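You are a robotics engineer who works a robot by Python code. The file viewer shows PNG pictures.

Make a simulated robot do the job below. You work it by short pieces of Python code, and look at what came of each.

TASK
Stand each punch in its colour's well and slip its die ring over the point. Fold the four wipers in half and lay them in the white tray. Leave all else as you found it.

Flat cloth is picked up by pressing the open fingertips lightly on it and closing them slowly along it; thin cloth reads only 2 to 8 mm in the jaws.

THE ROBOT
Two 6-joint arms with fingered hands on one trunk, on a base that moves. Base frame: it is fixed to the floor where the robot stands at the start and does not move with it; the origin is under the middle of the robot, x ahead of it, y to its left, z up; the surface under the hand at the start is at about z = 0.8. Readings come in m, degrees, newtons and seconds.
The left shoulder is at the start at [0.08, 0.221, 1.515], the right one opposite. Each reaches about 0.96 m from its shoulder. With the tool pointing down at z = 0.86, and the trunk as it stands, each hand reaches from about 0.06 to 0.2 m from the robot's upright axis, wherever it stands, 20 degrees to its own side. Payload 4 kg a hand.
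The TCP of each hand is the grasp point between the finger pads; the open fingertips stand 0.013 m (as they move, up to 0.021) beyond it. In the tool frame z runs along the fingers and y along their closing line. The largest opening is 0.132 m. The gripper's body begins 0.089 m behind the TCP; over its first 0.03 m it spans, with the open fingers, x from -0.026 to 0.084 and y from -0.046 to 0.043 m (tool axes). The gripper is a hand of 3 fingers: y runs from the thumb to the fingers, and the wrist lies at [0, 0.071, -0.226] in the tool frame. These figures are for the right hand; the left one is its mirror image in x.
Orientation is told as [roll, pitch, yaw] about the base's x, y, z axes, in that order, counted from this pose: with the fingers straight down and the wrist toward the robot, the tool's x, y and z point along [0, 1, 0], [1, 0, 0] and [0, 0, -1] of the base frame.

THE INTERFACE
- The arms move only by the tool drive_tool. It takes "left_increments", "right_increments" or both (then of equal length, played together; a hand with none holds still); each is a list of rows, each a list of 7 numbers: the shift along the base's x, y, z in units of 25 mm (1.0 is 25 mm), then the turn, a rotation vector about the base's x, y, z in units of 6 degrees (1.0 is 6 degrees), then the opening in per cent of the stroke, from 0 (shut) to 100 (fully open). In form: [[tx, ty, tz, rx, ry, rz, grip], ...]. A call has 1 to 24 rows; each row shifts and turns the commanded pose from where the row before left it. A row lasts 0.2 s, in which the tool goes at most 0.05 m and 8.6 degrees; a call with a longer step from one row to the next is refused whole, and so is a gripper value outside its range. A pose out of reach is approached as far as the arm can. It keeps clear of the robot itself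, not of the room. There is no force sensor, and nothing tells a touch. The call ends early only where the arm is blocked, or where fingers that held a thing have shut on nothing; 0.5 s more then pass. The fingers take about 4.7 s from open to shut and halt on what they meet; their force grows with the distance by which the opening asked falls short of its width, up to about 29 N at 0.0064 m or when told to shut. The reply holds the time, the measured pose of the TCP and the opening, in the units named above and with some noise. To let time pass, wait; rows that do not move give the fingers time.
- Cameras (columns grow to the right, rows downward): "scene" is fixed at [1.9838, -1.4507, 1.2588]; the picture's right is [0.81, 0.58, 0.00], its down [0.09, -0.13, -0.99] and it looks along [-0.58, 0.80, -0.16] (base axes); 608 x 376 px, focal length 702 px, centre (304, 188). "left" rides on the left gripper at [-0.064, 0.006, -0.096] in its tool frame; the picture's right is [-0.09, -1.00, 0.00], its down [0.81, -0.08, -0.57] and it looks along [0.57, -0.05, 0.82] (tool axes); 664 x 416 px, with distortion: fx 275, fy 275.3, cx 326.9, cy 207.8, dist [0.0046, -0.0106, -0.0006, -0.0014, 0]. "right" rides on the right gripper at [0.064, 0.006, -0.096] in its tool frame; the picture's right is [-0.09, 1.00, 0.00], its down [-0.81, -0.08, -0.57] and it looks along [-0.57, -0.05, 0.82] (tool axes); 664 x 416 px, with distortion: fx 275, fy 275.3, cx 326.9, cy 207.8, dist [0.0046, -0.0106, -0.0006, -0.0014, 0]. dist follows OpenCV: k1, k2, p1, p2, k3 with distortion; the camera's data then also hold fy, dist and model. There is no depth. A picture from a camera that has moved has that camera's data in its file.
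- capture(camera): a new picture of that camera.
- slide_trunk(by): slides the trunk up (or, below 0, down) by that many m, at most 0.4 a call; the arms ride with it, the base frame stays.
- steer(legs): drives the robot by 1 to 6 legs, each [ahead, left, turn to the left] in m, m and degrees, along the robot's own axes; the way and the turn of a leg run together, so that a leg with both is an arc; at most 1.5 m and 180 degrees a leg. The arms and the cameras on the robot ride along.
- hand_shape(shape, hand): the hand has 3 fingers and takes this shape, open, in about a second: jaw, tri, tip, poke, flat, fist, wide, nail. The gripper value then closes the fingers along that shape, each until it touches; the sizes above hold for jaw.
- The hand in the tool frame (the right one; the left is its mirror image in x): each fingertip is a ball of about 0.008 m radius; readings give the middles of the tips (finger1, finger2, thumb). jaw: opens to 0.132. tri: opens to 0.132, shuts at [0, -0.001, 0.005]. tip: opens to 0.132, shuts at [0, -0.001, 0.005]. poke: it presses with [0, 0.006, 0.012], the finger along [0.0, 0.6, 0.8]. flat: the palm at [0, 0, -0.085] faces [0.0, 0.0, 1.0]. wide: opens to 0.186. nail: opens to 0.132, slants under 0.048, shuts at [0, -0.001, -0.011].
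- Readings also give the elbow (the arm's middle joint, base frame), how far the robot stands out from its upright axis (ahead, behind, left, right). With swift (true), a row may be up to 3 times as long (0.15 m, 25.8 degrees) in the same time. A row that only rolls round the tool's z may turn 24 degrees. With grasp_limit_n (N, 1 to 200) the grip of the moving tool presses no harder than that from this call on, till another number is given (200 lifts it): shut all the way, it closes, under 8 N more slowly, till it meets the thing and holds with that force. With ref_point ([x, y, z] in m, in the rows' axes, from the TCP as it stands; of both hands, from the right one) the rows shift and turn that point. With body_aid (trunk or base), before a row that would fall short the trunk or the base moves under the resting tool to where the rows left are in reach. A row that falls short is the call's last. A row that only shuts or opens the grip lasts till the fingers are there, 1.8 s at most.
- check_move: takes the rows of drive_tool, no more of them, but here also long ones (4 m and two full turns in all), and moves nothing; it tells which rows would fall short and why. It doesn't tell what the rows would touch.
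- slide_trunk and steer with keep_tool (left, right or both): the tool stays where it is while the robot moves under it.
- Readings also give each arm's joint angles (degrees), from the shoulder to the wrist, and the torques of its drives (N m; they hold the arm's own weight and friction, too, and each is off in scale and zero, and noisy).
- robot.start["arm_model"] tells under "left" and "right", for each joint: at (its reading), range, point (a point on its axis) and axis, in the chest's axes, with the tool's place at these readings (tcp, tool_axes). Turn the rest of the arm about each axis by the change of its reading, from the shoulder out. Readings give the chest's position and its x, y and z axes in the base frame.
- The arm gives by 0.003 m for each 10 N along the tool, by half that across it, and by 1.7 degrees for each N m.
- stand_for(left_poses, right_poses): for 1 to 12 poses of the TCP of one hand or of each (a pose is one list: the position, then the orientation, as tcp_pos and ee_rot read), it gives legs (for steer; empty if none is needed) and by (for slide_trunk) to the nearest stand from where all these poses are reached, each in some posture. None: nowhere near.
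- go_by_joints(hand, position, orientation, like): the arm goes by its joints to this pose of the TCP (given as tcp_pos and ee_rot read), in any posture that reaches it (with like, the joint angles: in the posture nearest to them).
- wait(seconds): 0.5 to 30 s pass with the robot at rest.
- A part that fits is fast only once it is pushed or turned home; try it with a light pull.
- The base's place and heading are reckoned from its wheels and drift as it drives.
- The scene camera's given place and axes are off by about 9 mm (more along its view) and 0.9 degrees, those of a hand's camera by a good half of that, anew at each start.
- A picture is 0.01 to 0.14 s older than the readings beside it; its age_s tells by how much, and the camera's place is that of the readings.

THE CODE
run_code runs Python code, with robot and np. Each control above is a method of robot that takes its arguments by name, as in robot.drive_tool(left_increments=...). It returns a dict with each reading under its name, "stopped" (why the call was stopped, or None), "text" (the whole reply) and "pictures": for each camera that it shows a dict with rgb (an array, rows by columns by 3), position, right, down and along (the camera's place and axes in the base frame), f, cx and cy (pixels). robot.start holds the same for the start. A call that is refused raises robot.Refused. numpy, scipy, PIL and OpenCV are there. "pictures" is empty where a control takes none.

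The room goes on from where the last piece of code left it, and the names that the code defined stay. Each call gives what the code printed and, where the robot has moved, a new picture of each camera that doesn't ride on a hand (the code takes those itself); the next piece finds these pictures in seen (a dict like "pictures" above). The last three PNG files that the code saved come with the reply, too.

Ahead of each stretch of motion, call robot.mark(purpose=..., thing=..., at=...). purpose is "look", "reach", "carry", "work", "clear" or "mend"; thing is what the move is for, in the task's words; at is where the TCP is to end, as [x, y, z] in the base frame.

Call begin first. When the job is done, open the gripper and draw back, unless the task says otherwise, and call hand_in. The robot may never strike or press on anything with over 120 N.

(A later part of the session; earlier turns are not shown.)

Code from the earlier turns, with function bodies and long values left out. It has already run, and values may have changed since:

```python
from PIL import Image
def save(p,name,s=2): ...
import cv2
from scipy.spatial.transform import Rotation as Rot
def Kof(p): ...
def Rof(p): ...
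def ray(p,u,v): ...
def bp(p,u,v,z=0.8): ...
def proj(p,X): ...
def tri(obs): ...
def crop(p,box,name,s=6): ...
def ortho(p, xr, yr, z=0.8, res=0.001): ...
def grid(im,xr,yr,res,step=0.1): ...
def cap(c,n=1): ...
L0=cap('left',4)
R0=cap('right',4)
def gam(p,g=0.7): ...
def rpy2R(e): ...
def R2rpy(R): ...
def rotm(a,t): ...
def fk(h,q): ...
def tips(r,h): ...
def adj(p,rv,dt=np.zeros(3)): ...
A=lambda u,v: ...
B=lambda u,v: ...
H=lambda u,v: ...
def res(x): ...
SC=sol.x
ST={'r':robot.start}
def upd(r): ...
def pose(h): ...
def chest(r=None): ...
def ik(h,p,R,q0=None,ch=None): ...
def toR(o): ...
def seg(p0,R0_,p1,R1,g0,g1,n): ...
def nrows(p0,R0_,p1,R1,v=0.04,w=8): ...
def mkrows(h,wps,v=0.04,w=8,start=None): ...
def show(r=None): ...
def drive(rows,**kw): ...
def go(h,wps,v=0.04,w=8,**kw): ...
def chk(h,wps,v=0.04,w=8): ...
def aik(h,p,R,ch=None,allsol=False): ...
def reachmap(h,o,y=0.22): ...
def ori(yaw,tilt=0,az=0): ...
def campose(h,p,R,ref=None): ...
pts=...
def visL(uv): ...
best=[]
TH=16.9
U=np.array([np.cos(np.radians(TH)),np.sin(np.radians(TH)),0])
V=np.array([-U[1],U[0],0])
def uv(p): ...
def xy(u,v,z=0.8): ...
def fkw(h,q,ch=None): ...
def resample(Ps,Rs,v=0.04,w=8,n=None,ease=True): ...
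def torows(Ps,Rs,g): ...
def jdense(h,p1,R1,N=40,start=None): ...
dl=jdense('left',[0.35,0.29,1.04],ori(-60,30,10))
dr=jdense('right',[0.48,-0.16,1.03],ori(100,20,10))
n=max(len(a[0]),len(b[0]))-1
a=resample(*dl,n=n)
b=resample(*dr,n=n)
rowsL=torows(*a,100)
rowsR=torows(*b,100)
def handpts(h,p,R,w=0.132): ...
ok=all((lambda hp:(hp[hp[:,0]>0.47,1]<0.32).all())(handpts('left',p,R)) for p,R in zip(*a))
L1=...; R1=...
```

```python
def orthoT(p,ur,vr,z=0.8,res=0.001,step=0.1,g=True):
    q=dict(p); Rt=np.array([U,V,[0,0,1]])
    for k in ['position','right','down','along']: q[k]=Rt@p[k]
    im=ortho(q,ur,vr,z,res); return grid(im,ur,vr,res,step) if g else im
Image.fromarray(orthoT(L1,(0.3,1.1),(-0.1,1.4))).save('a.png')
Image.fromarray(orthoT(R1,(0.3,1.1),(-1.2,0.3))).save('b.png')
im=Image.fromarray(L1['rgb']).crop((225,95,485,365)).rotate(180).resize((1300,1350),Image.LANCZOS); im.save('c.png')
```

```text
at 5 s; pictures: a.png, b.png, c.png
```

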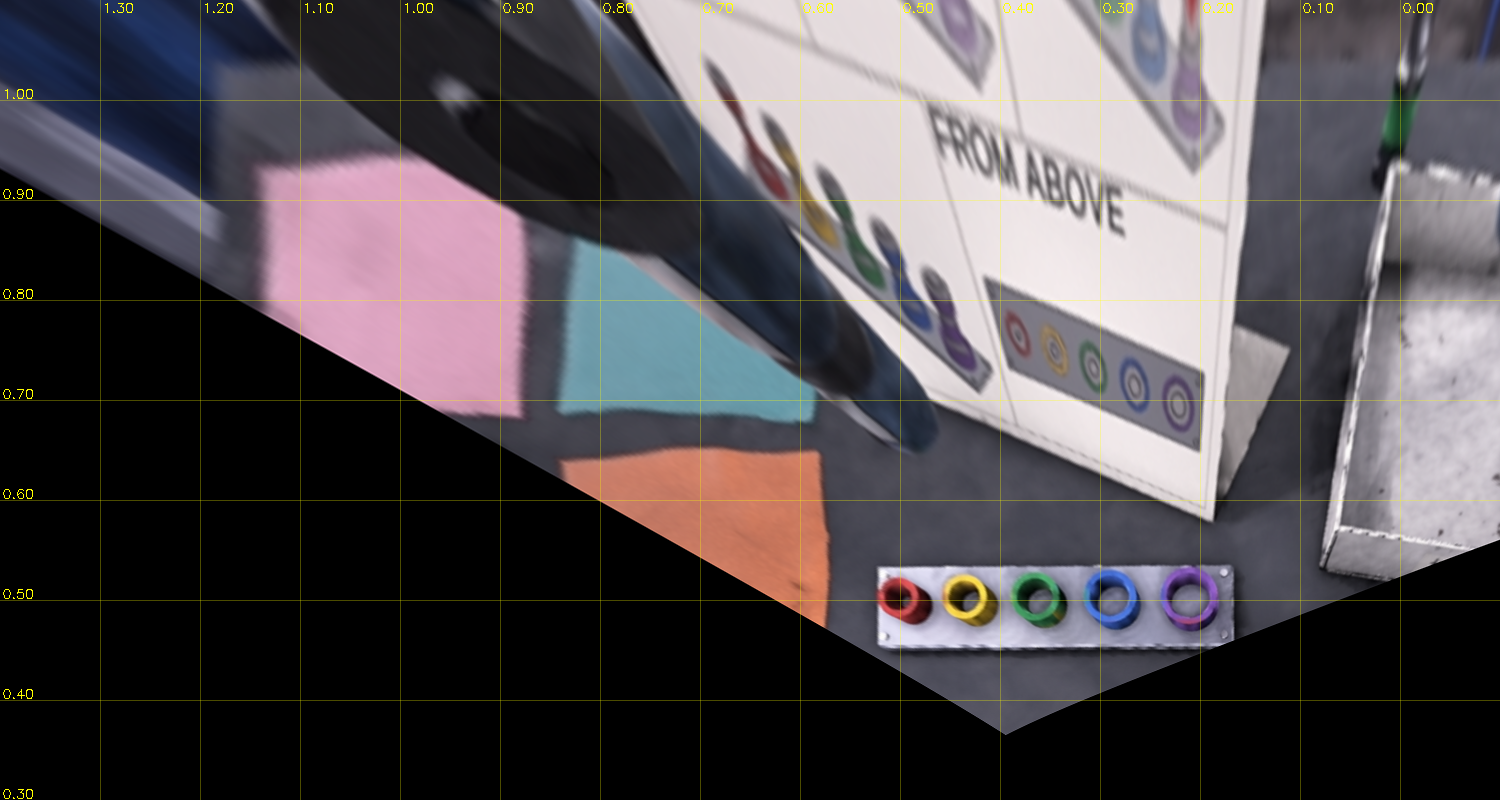

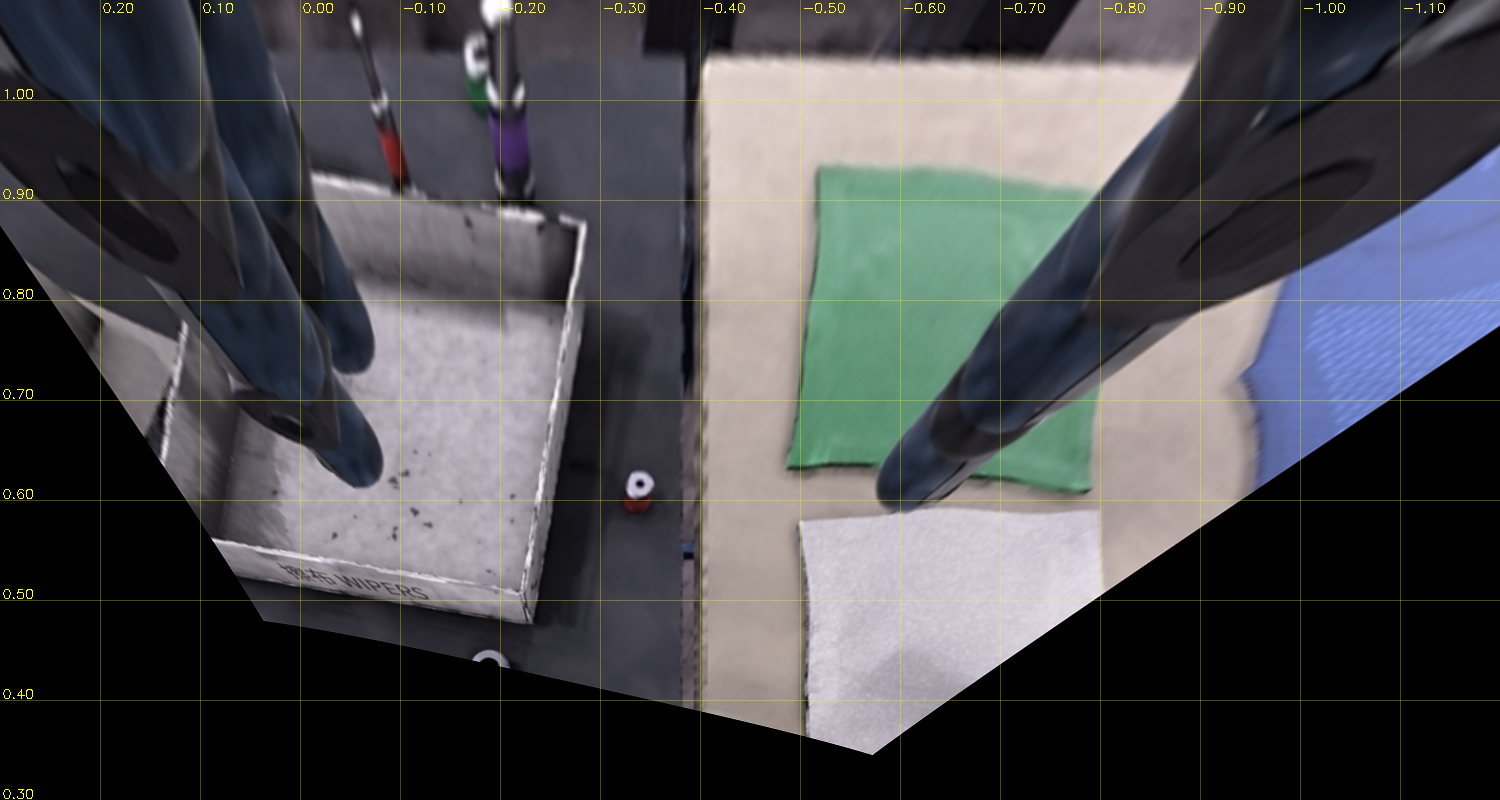

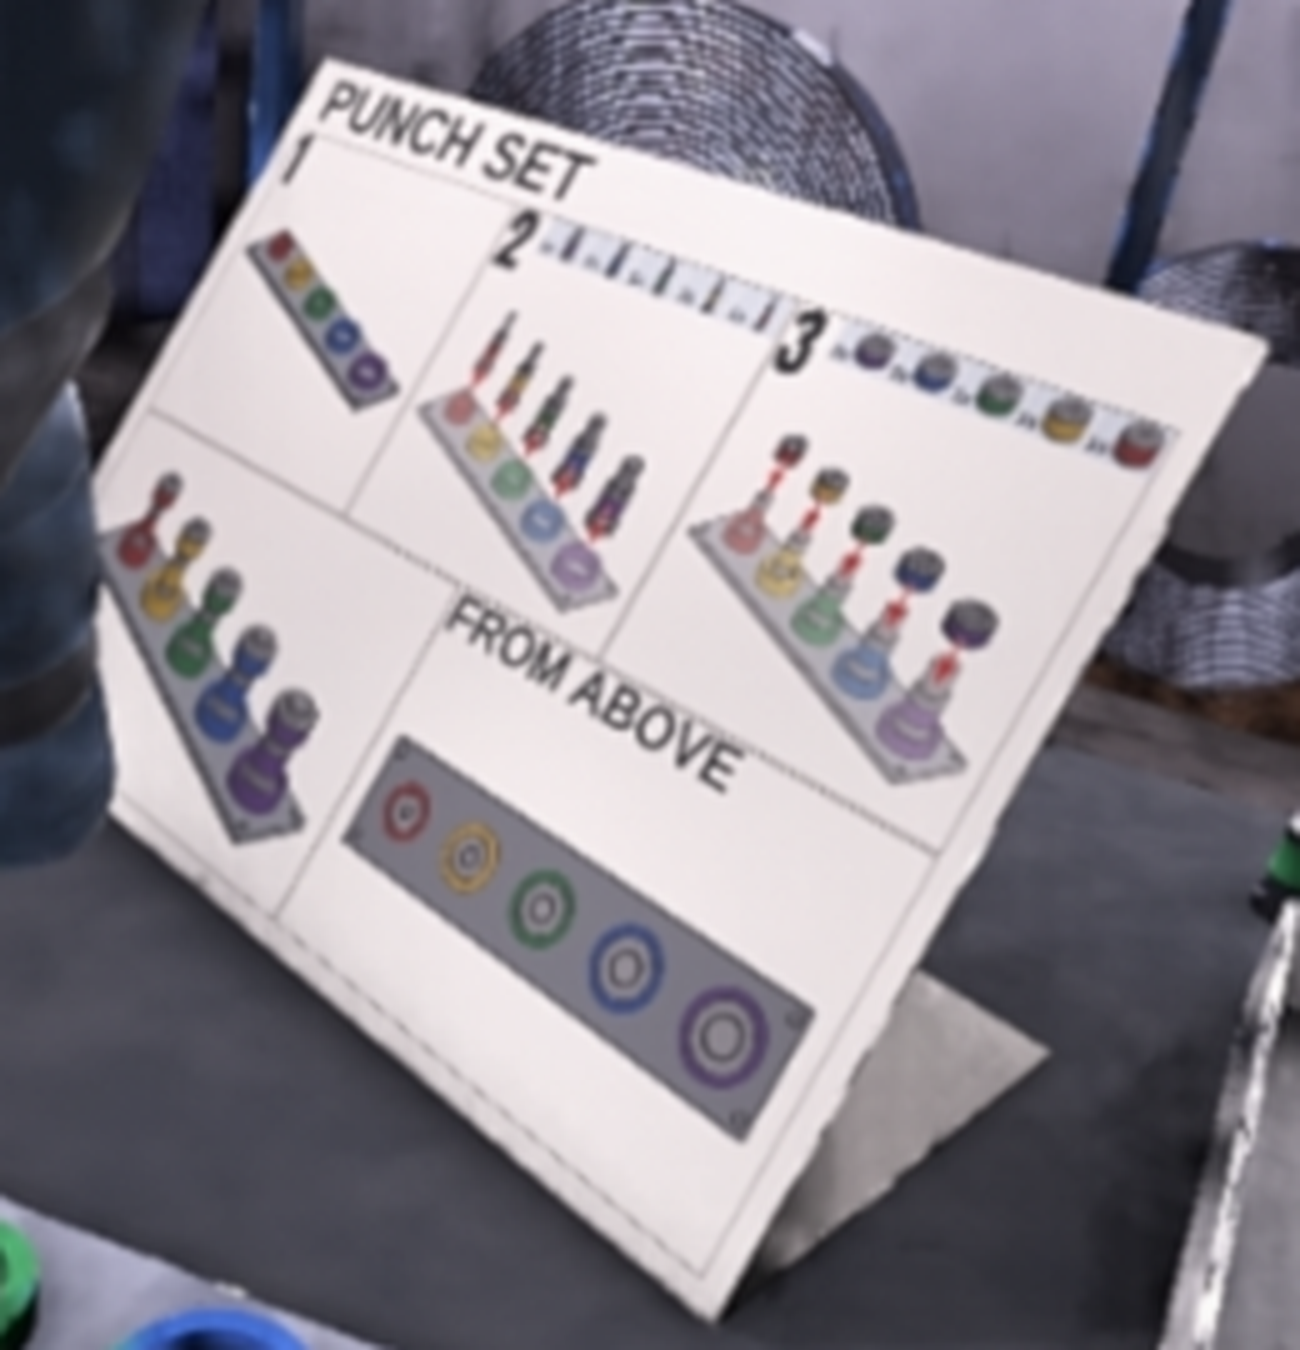

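```python
S1=adj(cap('scene',8),SC[:3],SC[3:6])
def T(n,*o):
    X,e=tri(o); print(n,uv(X),e); return X
bTL=T('board TL',(L1,*H(839,706)),(S1,*B(640,133)))
bTR=T('board TR',(L1,*H(464,594)),(S1,289,133))
bBR=T('board BR',(L1,*H(686,201)),(L0,*H(1247,597)))
T('plate back R',(L1,*H(551,309)),(L0,*H(869,418)))
T('tray FL',(L1,*H(455,368)),(L0,*H(666,312)))
T('tray NL',(L1,*H(500,121)),(R1,*H(1327,138)))
T('tray NR',(R0,*H(443,307)),(R1,*H(798,158)))
T('tray FR',(R0,*H(1003,184)),(R1,*H(742,474)),(L1,*H(99,234)))
T('red ring',(R0,*H(692,357)),(R1,*H(641,324)))
T('blue well',(L1,*H(891,165)),(S1,*A(845,688)))
T('green p',(L1,*H(436,418)),(L0,*H(501,294)))
T('red p',(R1,*H(920,524)),(L0,*H(478,10)))
T('purple p',(R1,*H(815,540)),(S1,*B(205,850)))
T('green ring',(R1,*H(829,523)),(S1,*B(503,1015)))
crop(gam(L1,0.9),(330,0,660,180),'a.png',5)
crop(gam(L0,0.8),(225,0,345,170),'b.png',8)
crop(gam(L0,0.8),(255,220,345,400),'c.png',8)
```

```text
board TL [0.8795 0.5064 1.0608] [array([-0.,  1.]), array([0. , 0.5])]
board TR [0.7095 0.1288 1.0621] [array([-0.3,  1.4]), array([-0. ,  0.6])]
board BR [0.5792 0.1888 0.7995] [array([0.1, 0.3]), array([ 0.2, -0.3])]
plate back R [0.752  0.1107 0.7985] [array([-0.1, -0.2]), array([-0.2,  0.3])]
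tray FL [0.8445 0.0325 0.8426] [array([0.2, 0.3]), array([ 0.3, -0.5])]
tray NL [0.5513 0.0686 0.819 ] [array([ 0.5, -3. ]), array([-0. ,  2.9])]
tray NR [ 0.4812 -0.2298  0.8425] [array([-0.6, -0.6]), array([-0.9,  0.5])]
tray FR [ 0.8006 -0.2825  0.8414] [array([ 1. , -2.1]), array([-0.1,  0.9]), array([-1. , -1.6])]
red ring [ 0.6051 -0.3372  0.8105] [array([0.1, 0. ]), array([ 0. , -0.1])]
blue well [0.4882 0.2797 0.8232] [array([-0.1,  0.8]), array([-0.2,  0.2])]
green p [0.933  0.0141 0.8669] [array([-0.,  0.]), array([0., 0.])]
red p [ 0.8948 -0.1081  0.872 ] [array([ 0.6, -0.9]), array([-2.5, -2. ])]
purple p [ 0.909  -0.2153  0.8749] [array([0.5, 1. ]), array([-0.3,  0.8])]
green ring [ 1.0039 -0.1839  0.8185] [array([0.5, 1. ]), array([-0.4,  1. ])]
at 5 s; pictures: a.png, b.png, c.png
```

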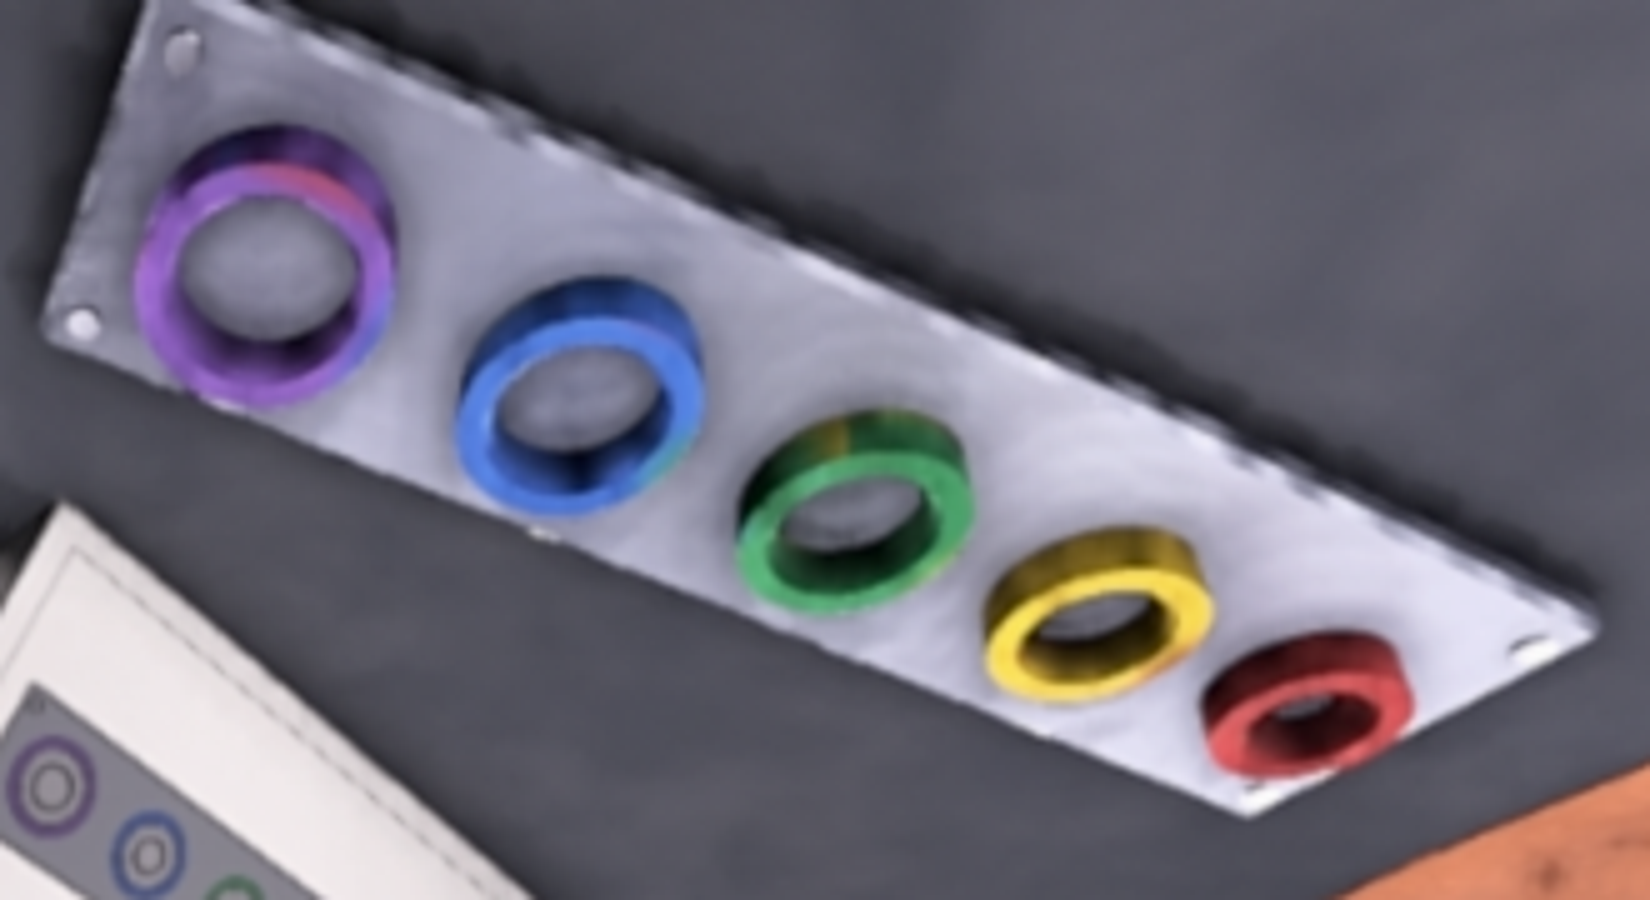

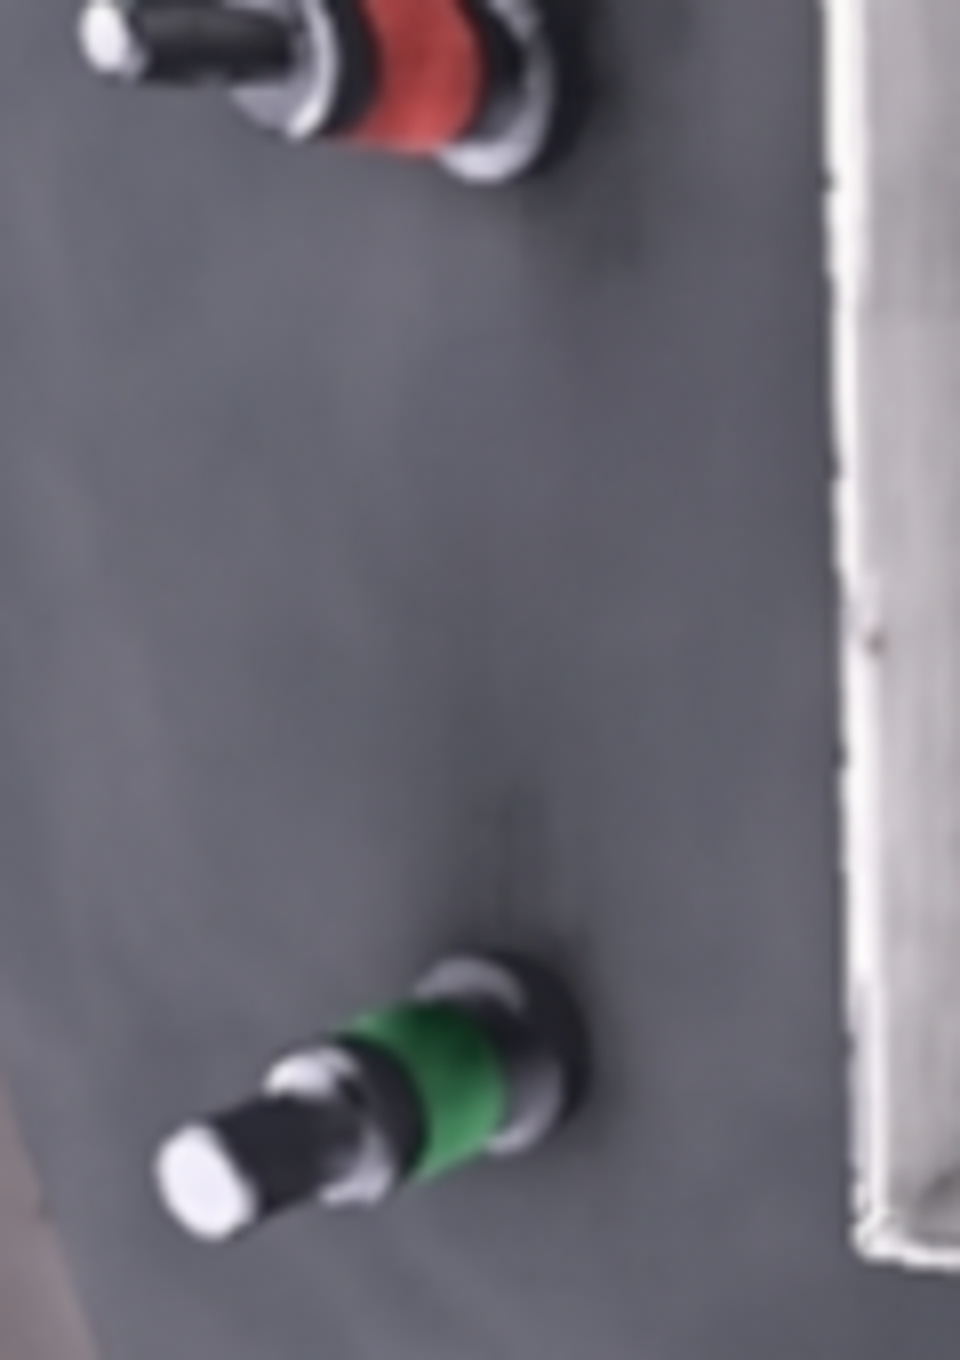

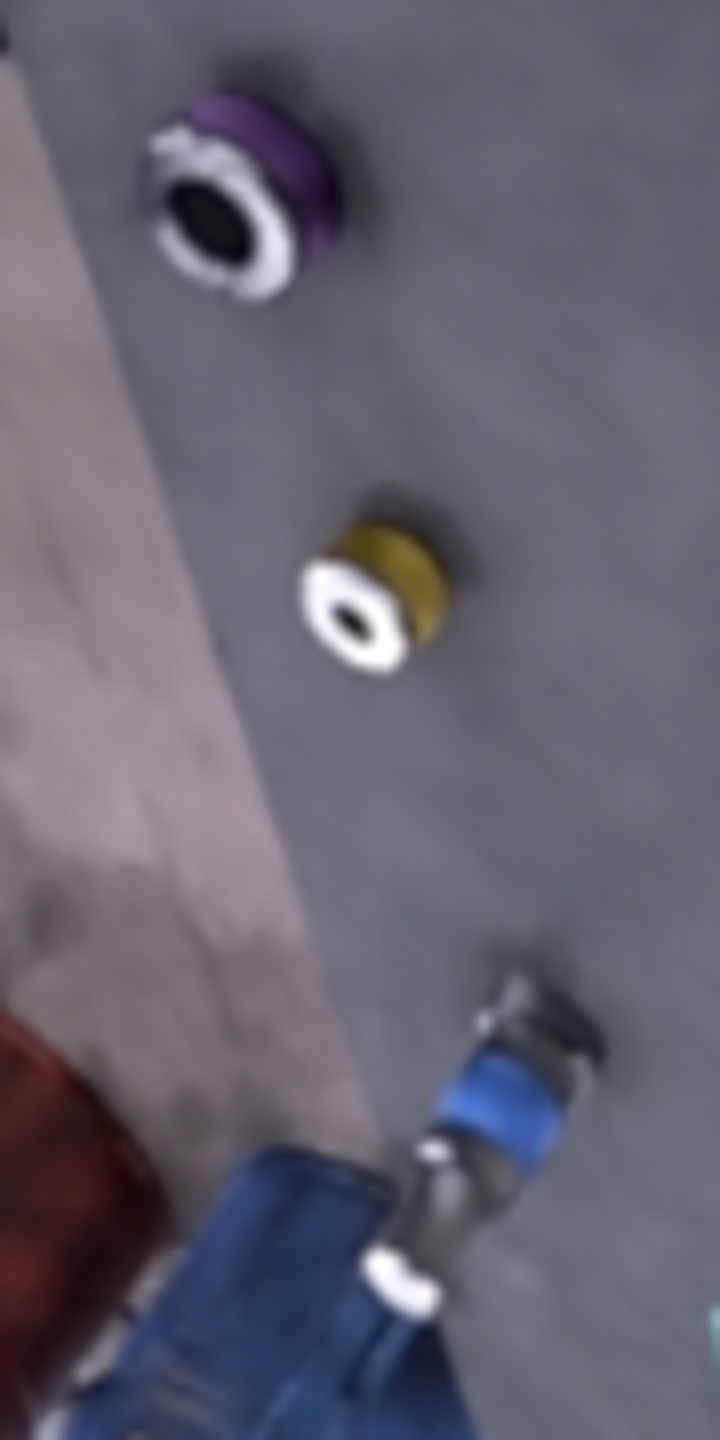

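```python
def ldense(p0,Ra,wps,N=20):
    Ps=[np.array(p0,float)];Rs=[Ra]
    for p1,R1 in wps:
        p1=np.array(p1,float); R1=toR(R1); a=Ps[-1];A_=Rs[-1]; rv=Rot.from_matrix(R1@A_.T).as_rotvec()
        for t in np.linspace(0,1,N+1)[1:]:
            Ps.append(a+(p1-a)*t); Rs.append(Rot.from_rotvec(rv*t).as_matrix()@A_)
    return Ps,Rs
def margins(h,Ps,Rs,ch=None): return np.array([aik(h,p,R,ch)[0] for p,R in zip(Ps,Rs)])
def W2G(w): return float(np.clip(w/0.132*100,0,100))
Ps,Rs=resample(*ldense(*pose('left'),[([0.365,0.235,0.945],ori(-100))]))
print(margins('left',Ps,Rs).round(1))
rows=torows(Ps,Rs,50)
print(robot.check_move(left_increments=rows)['text'])
```

```text
[ 9.1 10.3 12.5 13.1 13.6 14.2 14.9 15.7 16.1]
every row is in reach
left fingertips at the last pose, as now bent (base frame): [[0.34, 0.164, 0.94], [0.364, 0.16, 0.94], [0.378, 0.308, 0.941]]
at 5 s; pictures: scene
```

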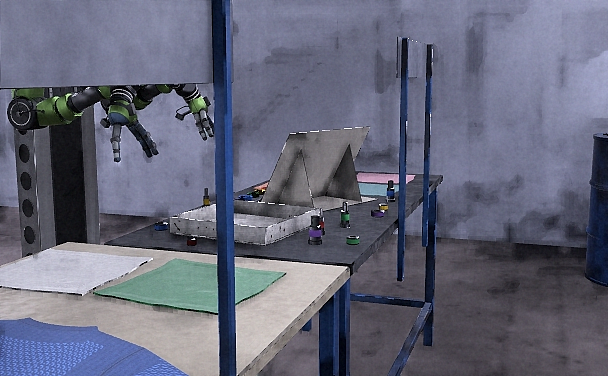

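```python
robot.mark(purpose='reach',thing='yellow punch',at=[0.365,0.235,0.945])
drive({'left':rows}); show(); print(ST['r']['left_fingertips'])
def cap(c,n=4):
    rs=[robot.capture(camera=c) for _ in range(n)]; ps=[r['pictures'][c] for r in rs]
    p=dict(ps[-1]); p['rgb']=np.mean([q['rgb'].astype(float) for q in ps],0).round().astype(np.uint8)
    for k in ['position','right','down','along']: p[k]=np.mean([q[k] for q in ps],0)
    p['cam']=c; p['keys']=list(rs[-1].keys())
    r=rs[-1] if 'left_tcp_pos' in rs[-1] else ST['r']
    if c!='scene':
        rr=[x for x in rs if 'left_tcp_pos' in x] or [r]
        p['tcp']=np.mean([x[c+'_tcp_pos'] for x in rr],0); p['R']=Rot.from_matrix([rpy2R(x[c+'_ee_rot']) for x in rr]).mean().as_matrix(); p['tips']=np.mean([x[c+'_fingertips'] for x in rr],0)
        p['all']=np.array([q['position'] for q in ps])
    return p
L2=cap('left',6); print(L2['keys'],L2['all']); save(L2,'left.png')
```

```text
t 6.8 stopped None base [-0.0001, 0.0005, -0.2] chest z 1.5145
  left [0.3644, 0.2347, 0.9447] [0.0, 0.0, -100.0] w 0.0644 q [-11.7, -16.0, 0.0, 116.9, -40.6, -99.3, -95.8]
  right [0.4761, -0.1619, 1.0318] [-19.8, -0.2, 99.9] w 0.1318 q [-20.5, -5.7, 0.0, 120.1, -43.5, -99.9, -85.7]
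[[-0.0115, 0.0401, 0.0054], [0.012, 0.0394, 0.0044], [-0.0001, -0.0415, 0.0042]]
['stopped', 'text', 'taken', 'pictures'] [[0.2995 0.2404 1.0409]
 [0.2995 0.2404 1.0409]
 [0.2995 0.2404 1.0409]
 [0.2995 0.2404 1.0409]
 [0.2995 0.2404 1.0409]
 [0.2995 0.2404 1.0409]]
at 7 s; pictures: scene, left.png
```

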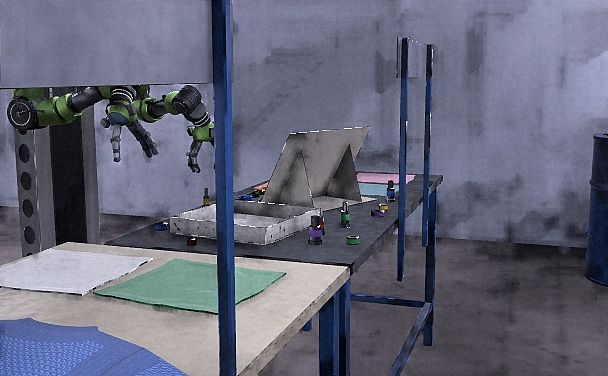

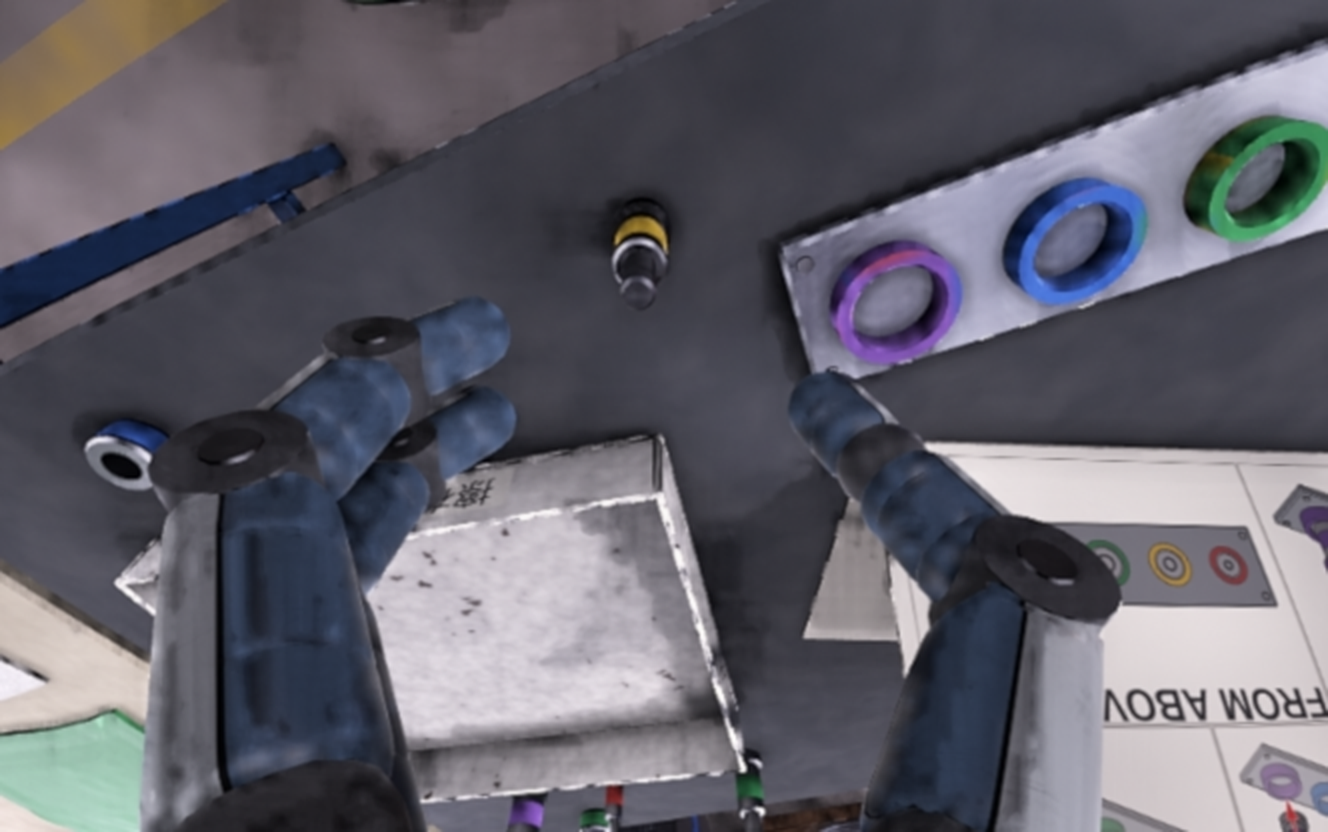

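```python
def zoom(p,box,name,s=8,g=0.8,over=None,ticks=10):
    x0,y0,x1,y1=box
    im=(255*(p['rgb']/255.)**g).astype(np.uint8)
    M_=np.array([[s,0,-x0*s],[0,s,-y0*s]],float)
    out=cv2.warpAffine(im,M_,((x1-x0)*s,(y1-y0)*s),flags=cv2.INTER_CUBIC)
    for x in range(int(np.ceil(x0/ticks)*ticks),x1,ticks):
        cv2.line(out,((x-x0)*s,0),((x-x0)*s,8),(255,255,0),1); cv2.putText(out,str(x),((x-x0)*s+2,18),0,0.4,(255,255,0),1)
    for y in range(int(np.ceil(y0/ticks)*ticks),y1,ticks):
        cv2.line(out,(0,(y-y0)*s),(8,(y-y0)*s),(255,255,0),1); cv2.putText(out,str(y),(10,(y-y0)*s+4),0,0.4,(255,255,0),1)
    for pts_,col in (over or []):
        for u,v in np.atleast_2d(pts_):
            if np.isfinite(u) and abs(u)<5000 and abs(v)<5000: cv2.circle(out,(int(round((u-x0)*s*16)),int(round((v-y0)*s*16))),20,col,-1,cv2.LINE_AA,4)
    if name: Image.fromarray(out).save(name)
    return out
def circ(c,r,n=48,R=np.eye(3)):
    t=np.linspace(0,2*np.pi,n,endpoint=False); return np.array(c)+r*(np.outer(np.cos(t),R[:,0])+np.outer(np.sin(t),R[:,1]))
def sph(p,c,r,n=40):
    d=np.array(c)-p['position']; D=np.linalg.norm(d); d/=D; a=np.cross(d,[0.3,0.5,0.8]); a/=np.linalg.norm(a); b=np.cross(d,a)
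    return proj(p,circ(np.array(c)-d*r*r/D,r*np.sqrt(1-r*r/D/D),n,np.array([a,b,d]).T))
tw=[L2['tcp']+L2['R']@t for t in L2['tips']]
zoom(L2,(180,80,460,260),'a.png',5,over=[(sph(L2,t,0.008),(255,0,0)) for t in tw])
zoom(L2,(290,90,350,165),'b.png',14)
zoom(L2,(380,30,664,200),'c.png',5)
```

```text
at 7 s; pictures: a.png, b.png, c.png
```

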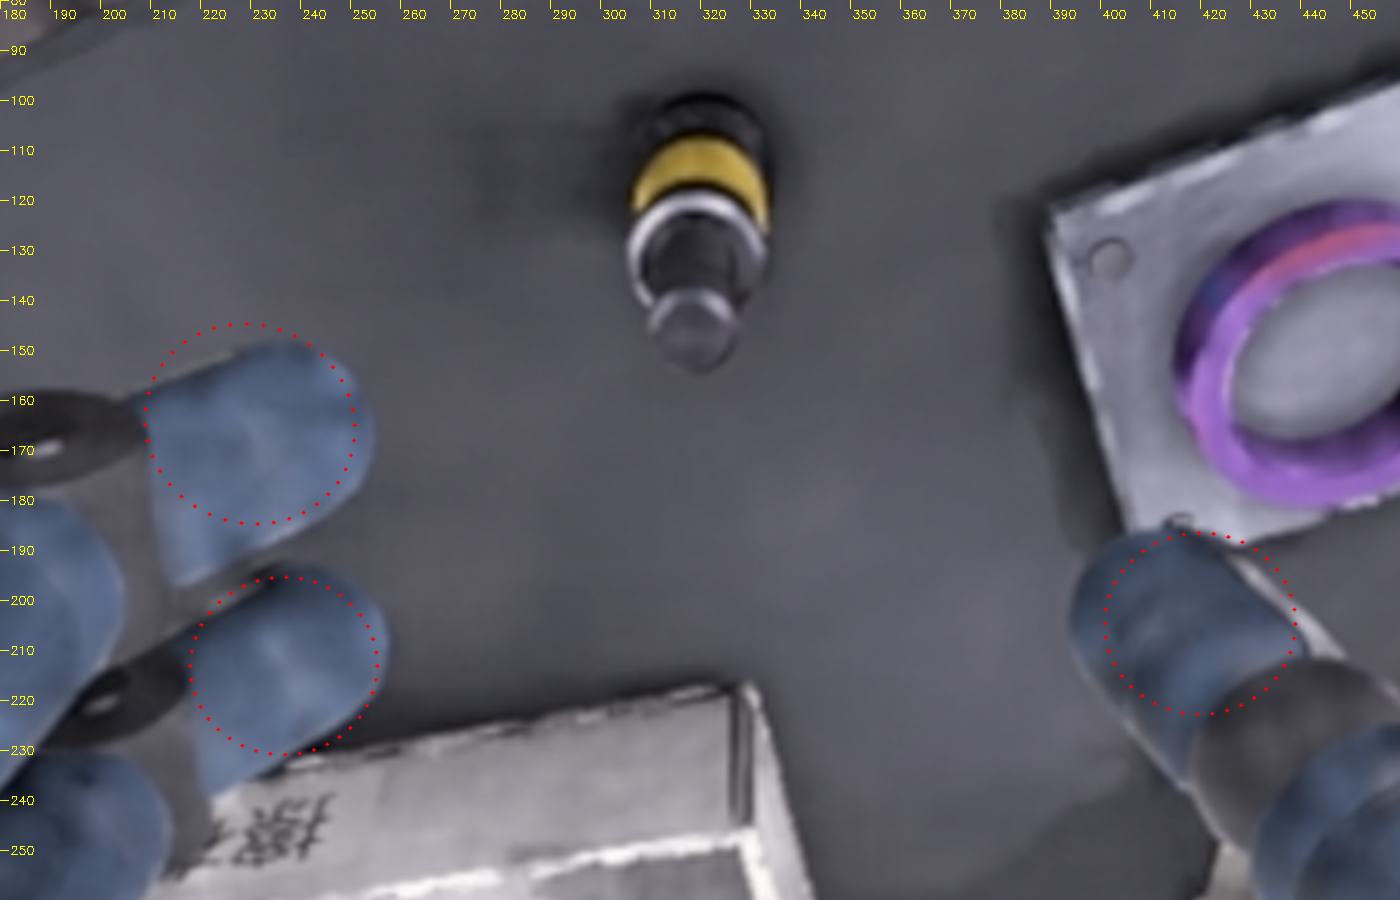

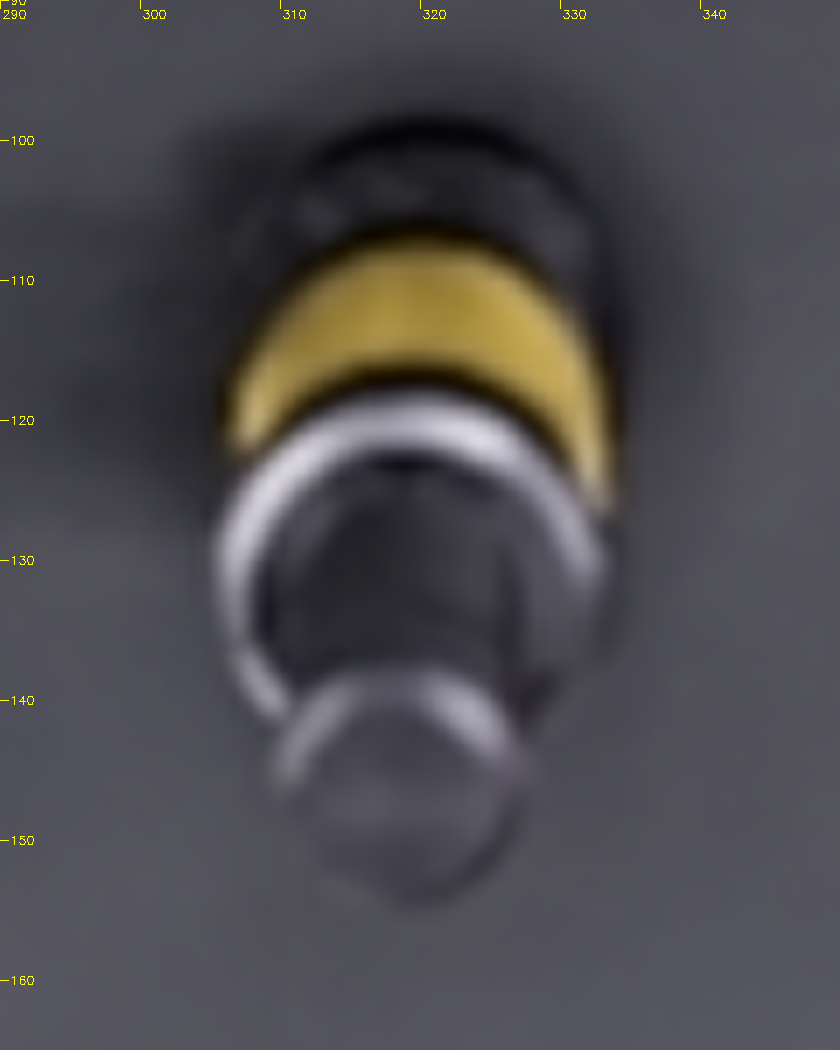

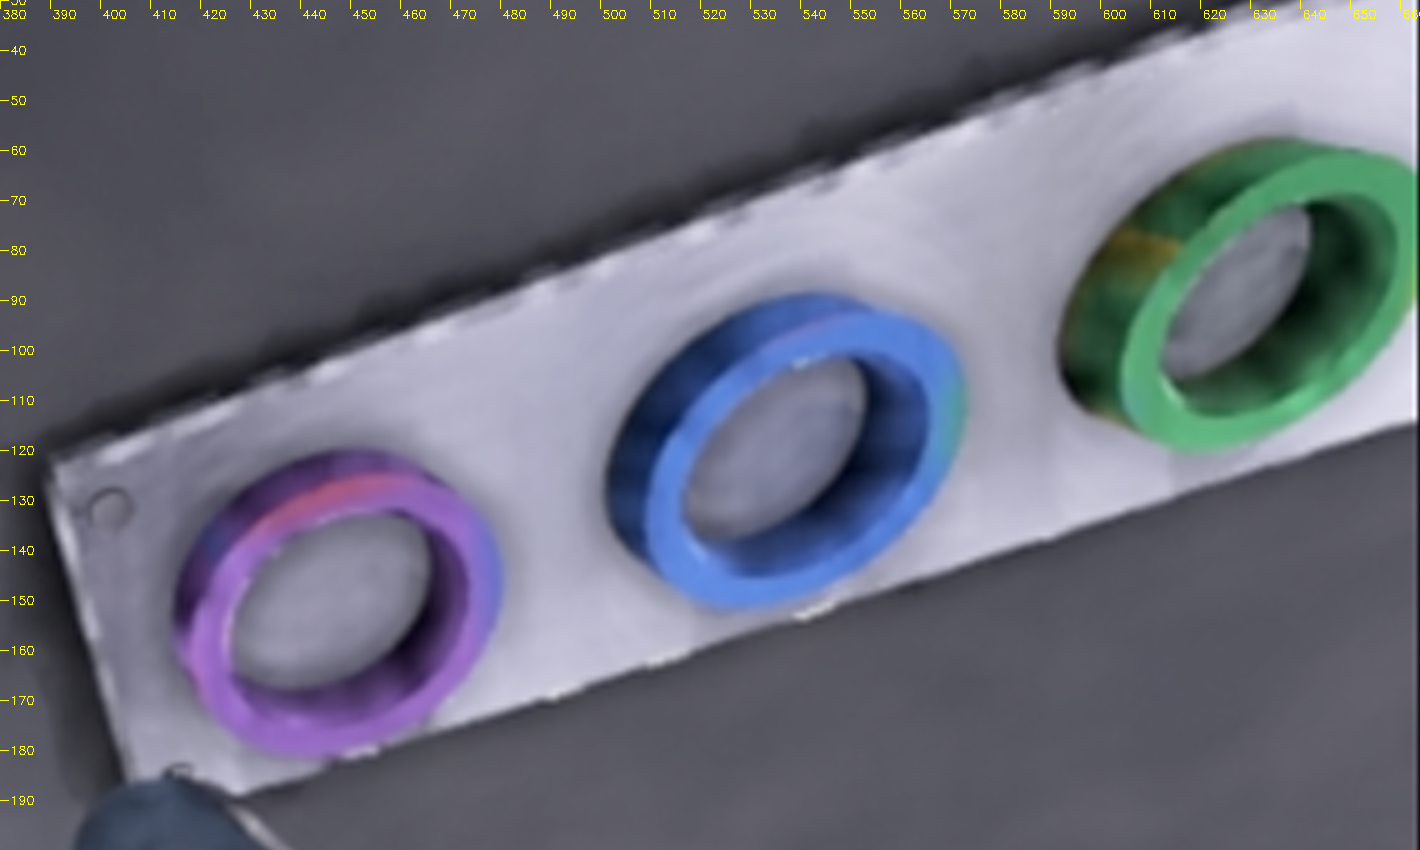

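```python
from scipy.ndimage import map_coordinates, gaussian_filter
HE={'left':np.zeros(6),'right':np.zeros(6)}
def cor(p,he=None):
    if p.get('cam') not in HE: return p
    he=HE[p['cam']] if he is None else he
    Rc=Rof(p); Rn=Rc@Rot.from_rotvec(he[:3]).as_matrix()
    q=dict(p); q['right'],q['down'],q['along']=Rn.T; q['position']=p['position']+Rc@he[3:6]; q['cam']='done'; return q
for p,c in [(L0,'left'),(L1,'left'),(R0,'right'),(R1,'right')]: p['cam']=c
def rays(p,UV):
    d=np.array(p.get('dist',np.zeros(5)),float)
    xy_=cv2.undistortPoints(np.array(UV,float).reshape(-1,1,2),Kof(p),d).reshape(-1,2)
    r=np.c_[xy_,np.ones(len(xy_))]@Rof(p).T; return r/np.linalg.norm(r,axis=1)[:,None]
def bps(p,UV,z):
    r=rays(p,UV); o=p['position']; return o+r*((z-o[2])/r[:,2])[:,None]
def snap(p,UVc,rng=2.5,thr=6,sel=None):
    img=p['rgb'].astype(float); out=[]
    t=np.roll(UVc,-1,0)-np.roll(UVc,1,0); t/=np.linalg.norm(t,axis=1)[:,None]; nn=np.c_[t[:,1],-t[:,0]]
    s=np.arange(-rng-1,rng+1.01,0.125)
    for i,(c,n_) in enumerate(zip(UVc,nn)):
        if sel is not None and not sel[i]: continue
        if not(4<c[0]<img.shape[1]-5 and 4<c[1]<img.shape[0]-5): continue
        P_=c+np.outer(s,n_); pr=np.stack([map_coordinates(img[:,:,k],[P_[:,1],P_[:,0]],order=1) for k in range(3)],1)
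        pr=gaussian_filter(pr,(4,0),mode='nearest'); g=np.linalg.norm(np.gradient(pr,0.125,axis=0),axis=1)
        g2=g[8:-8]; k=np.argmax(g2)
        if g2[k]>thr and 0<k<len(g2)-1: out.append(P_[8+k])
    return np.array(out).reshape(-1,2)
def cres(p,E,c,r):
    # pixel-like residual of edge points to a horizontal circle
    X=bps(p,E,c[2]); d=X[:,:2]-c[:2]; dn=np.linalg.norm(d,axis=1); Y=X.copy(); Y[:,:2]=c[:2]+d/dn[:,None]*r
    return np.linalg.norm(np.atleast_2d(proj(p,Y))-E,axis=1)*np.sign(dn-r)
def arc(p,c,n=48,side='far',lim=0.0):
    t=np.linspace(0,2*np.pi,n,endpoint=False); d=np.array(c[:2])-p['position'][:2]; d/=np.linalg.norm(d)
    k=np.cos(t)*d[0]+np.sin(t)*d[1]; return k>lim if side=='far' else k<-lim
cols=['purple','blue','green','yellow','red']
init={'purple':(383.5,57.5),'blue':(445.5,82.5),'green':(500.8,105.5),'yellow':(549.5,126.5),'red':(591.5,144)}
print(tri([(L1,383,57),(L2,448,153)]),tri([(L1,445.5,82.5),(L2,540.5,121.5)]))
for k in cols:
    X=bp(L1,*init[k],0.822); print(k,X,uv(X))
zoom(L1,(330,0,664,180),'a.png',5,over=[(proj(L1,circ(bp(L1,*init[k],0.822),r)),(255,255,255)) for k,r0 in zip(cols,[0.019,0.017,0.015,0.0135,0.012]) for r in [r0,r0+0.006]])
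```

```text
(array([0.4169, 0.3467, 0.8007]), [array([ 0.2, -2.5]), array([1.7, 2. ])]) (array([0.3896, 0.4161, 0.8098]), [array([ 0.6, -2. ]), array([1.3, 2. ])])
purple [0.4074 0.3419 0.822 ] [0.4892 0.2086 0.822 ]
blue [0.3858 0.4103 0.822 ] [0.4884 0.2805 0.822 ]
green [0.3655 0.4763 0.822 ] [0.4882 0.3495 0.822 ]
yellow [0.3468 0.5395 0.822 ] [0.4886 0.4154 0.822 ]
red [0.3287 0.5966 0.822 ] [0.488  0.4753 0.822 ]
at 7 s; pictures: a.png
```

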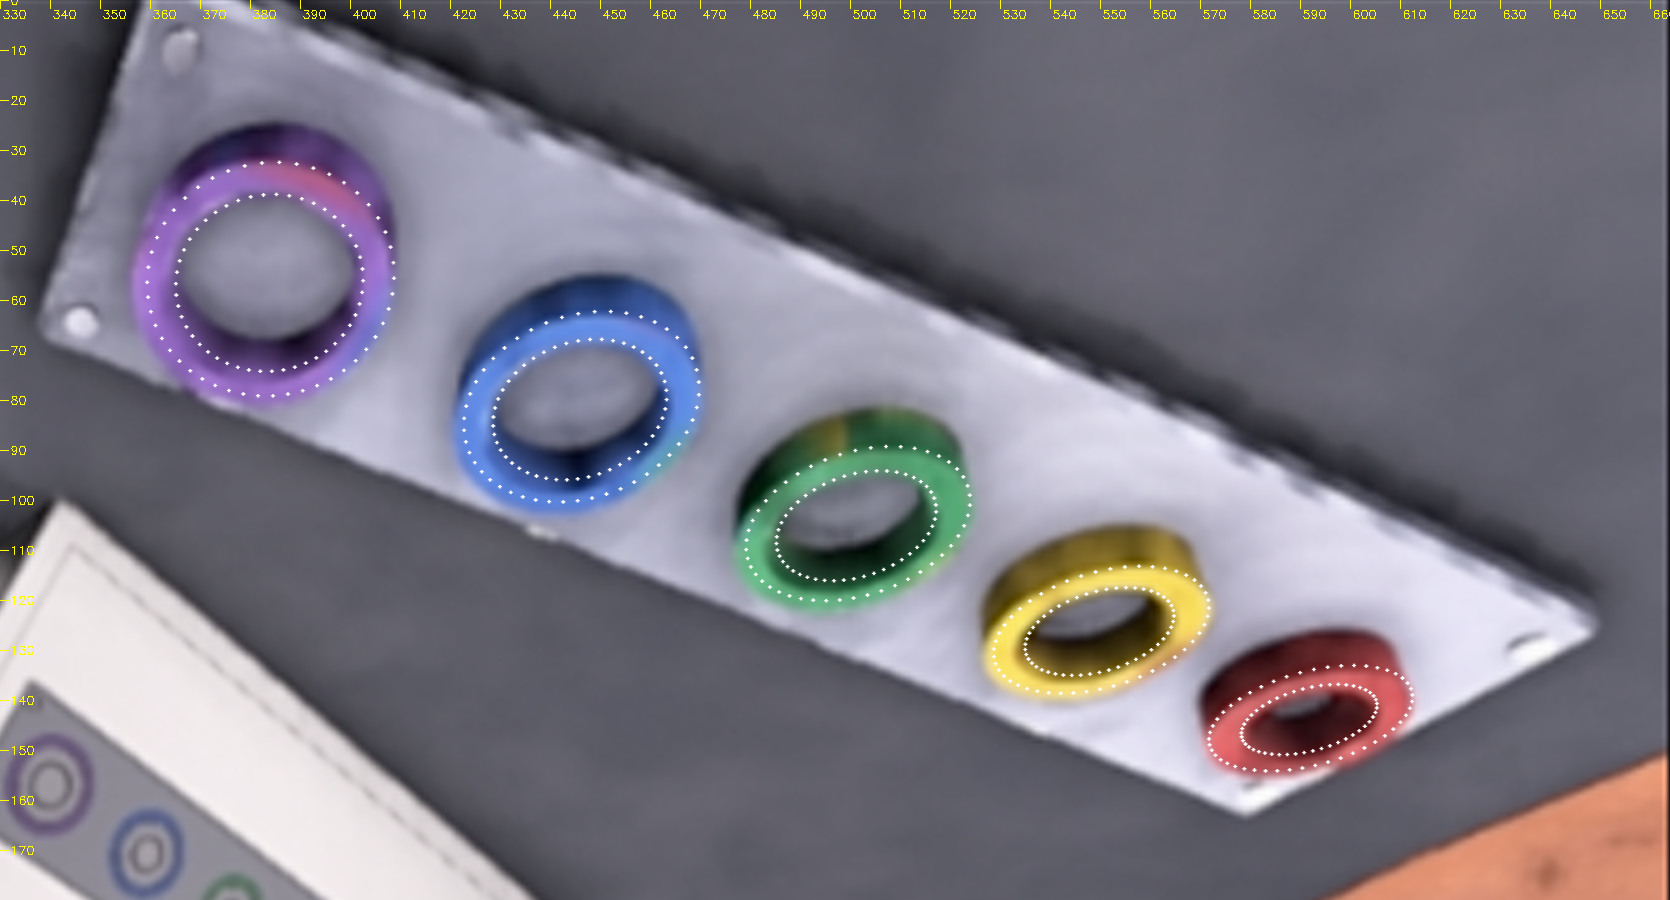

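```python
PIC={'L0':L0,'L1':L1,'L2':L2,'R0':R0,'R1':R1}
F={'rivetNR':{'L1':(366,9.5),'L2':(402,131.5)},
'plateBR':{'L0':H(869,418),'L1':H(551,309),'L2':H(804,638)},
'boardBR':{'L0':H(1247,597),'L1':H(686,201)},
'symY':{'L1':H(782,386),'L2':H(1170,564)},'symR':{'L1':H(807,405),'L2':H(1228,565)},
'trayFL':{'L0':H(666,312),'L1':H(455,368),'L2':H(744,770)},
'trayNL':{'L1':H(531,75),'L2':H(660,494)},
'trayNR':{'R0':H(443,307),'R1':H(798,158),'L2':H(117,583)},
'trayFR':{'R0':H(1003,184),'R1':H(742,474),'L1':H(99,234)},
'bluering':{'R0':H(353,264),'L2':H(122,464)},
'whiteC':{'R0':H(732,507),'R1':H(423,327),'L2':H(47,682)},
'greenC':{'R0':H(792,481),'R1':H(471,368),'L2':H(115,712)},
'redring':{'R0':H(692,357),'R1':H(641,324)},
'greenP':{'L0':H(501,294),'L1':H(436,418)},
'redP':{'L0':H(478,10),'R1':H(920,524)},
'spot1':{'L0':H(852,208),'L2':H(668,678)},
'spot2':{'L1':H(258,97),'L2':H(470,603),'R1':H(980,270)},
}
def montage(F,name,hw=10,s=8,nc=9):
    tiles=[]
    for k in F:
        for n,(u,v) in F[k].items():
            p=PIC[n]; im=(255*(p['rgb']/255.)**0.8).astype(np.uint8)
            t=cv2.warpAffine(im,np.array([[s,0,-(u-hw)*s],[0,s,-(v-hw)*s]],float),(2*hw*s,2*hw*s),flags=cv2.INTER_CUBIC)
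            cv2.drawMarker(t,(hw*s,hw*s),(255,0,0),cv2.MARKER_CROSS,10,1); cv2.putText(t,k+' '+n,(2,12),0,0.45,(0,255,0),1); t[-1]=0;t[:,-1]=0; tiles.append(t)
    while len(tiles)%nc: tiles.append(np.zeros_like(tiles[0]))
    Image.fromarray(np.vstack([np.hstack(tiles[i:i+nc]) for i in range(0,len(tiles),nc)])).save(name)
montage(F,'a.png')
```

```text
at 7 s; pictures: a.png
```

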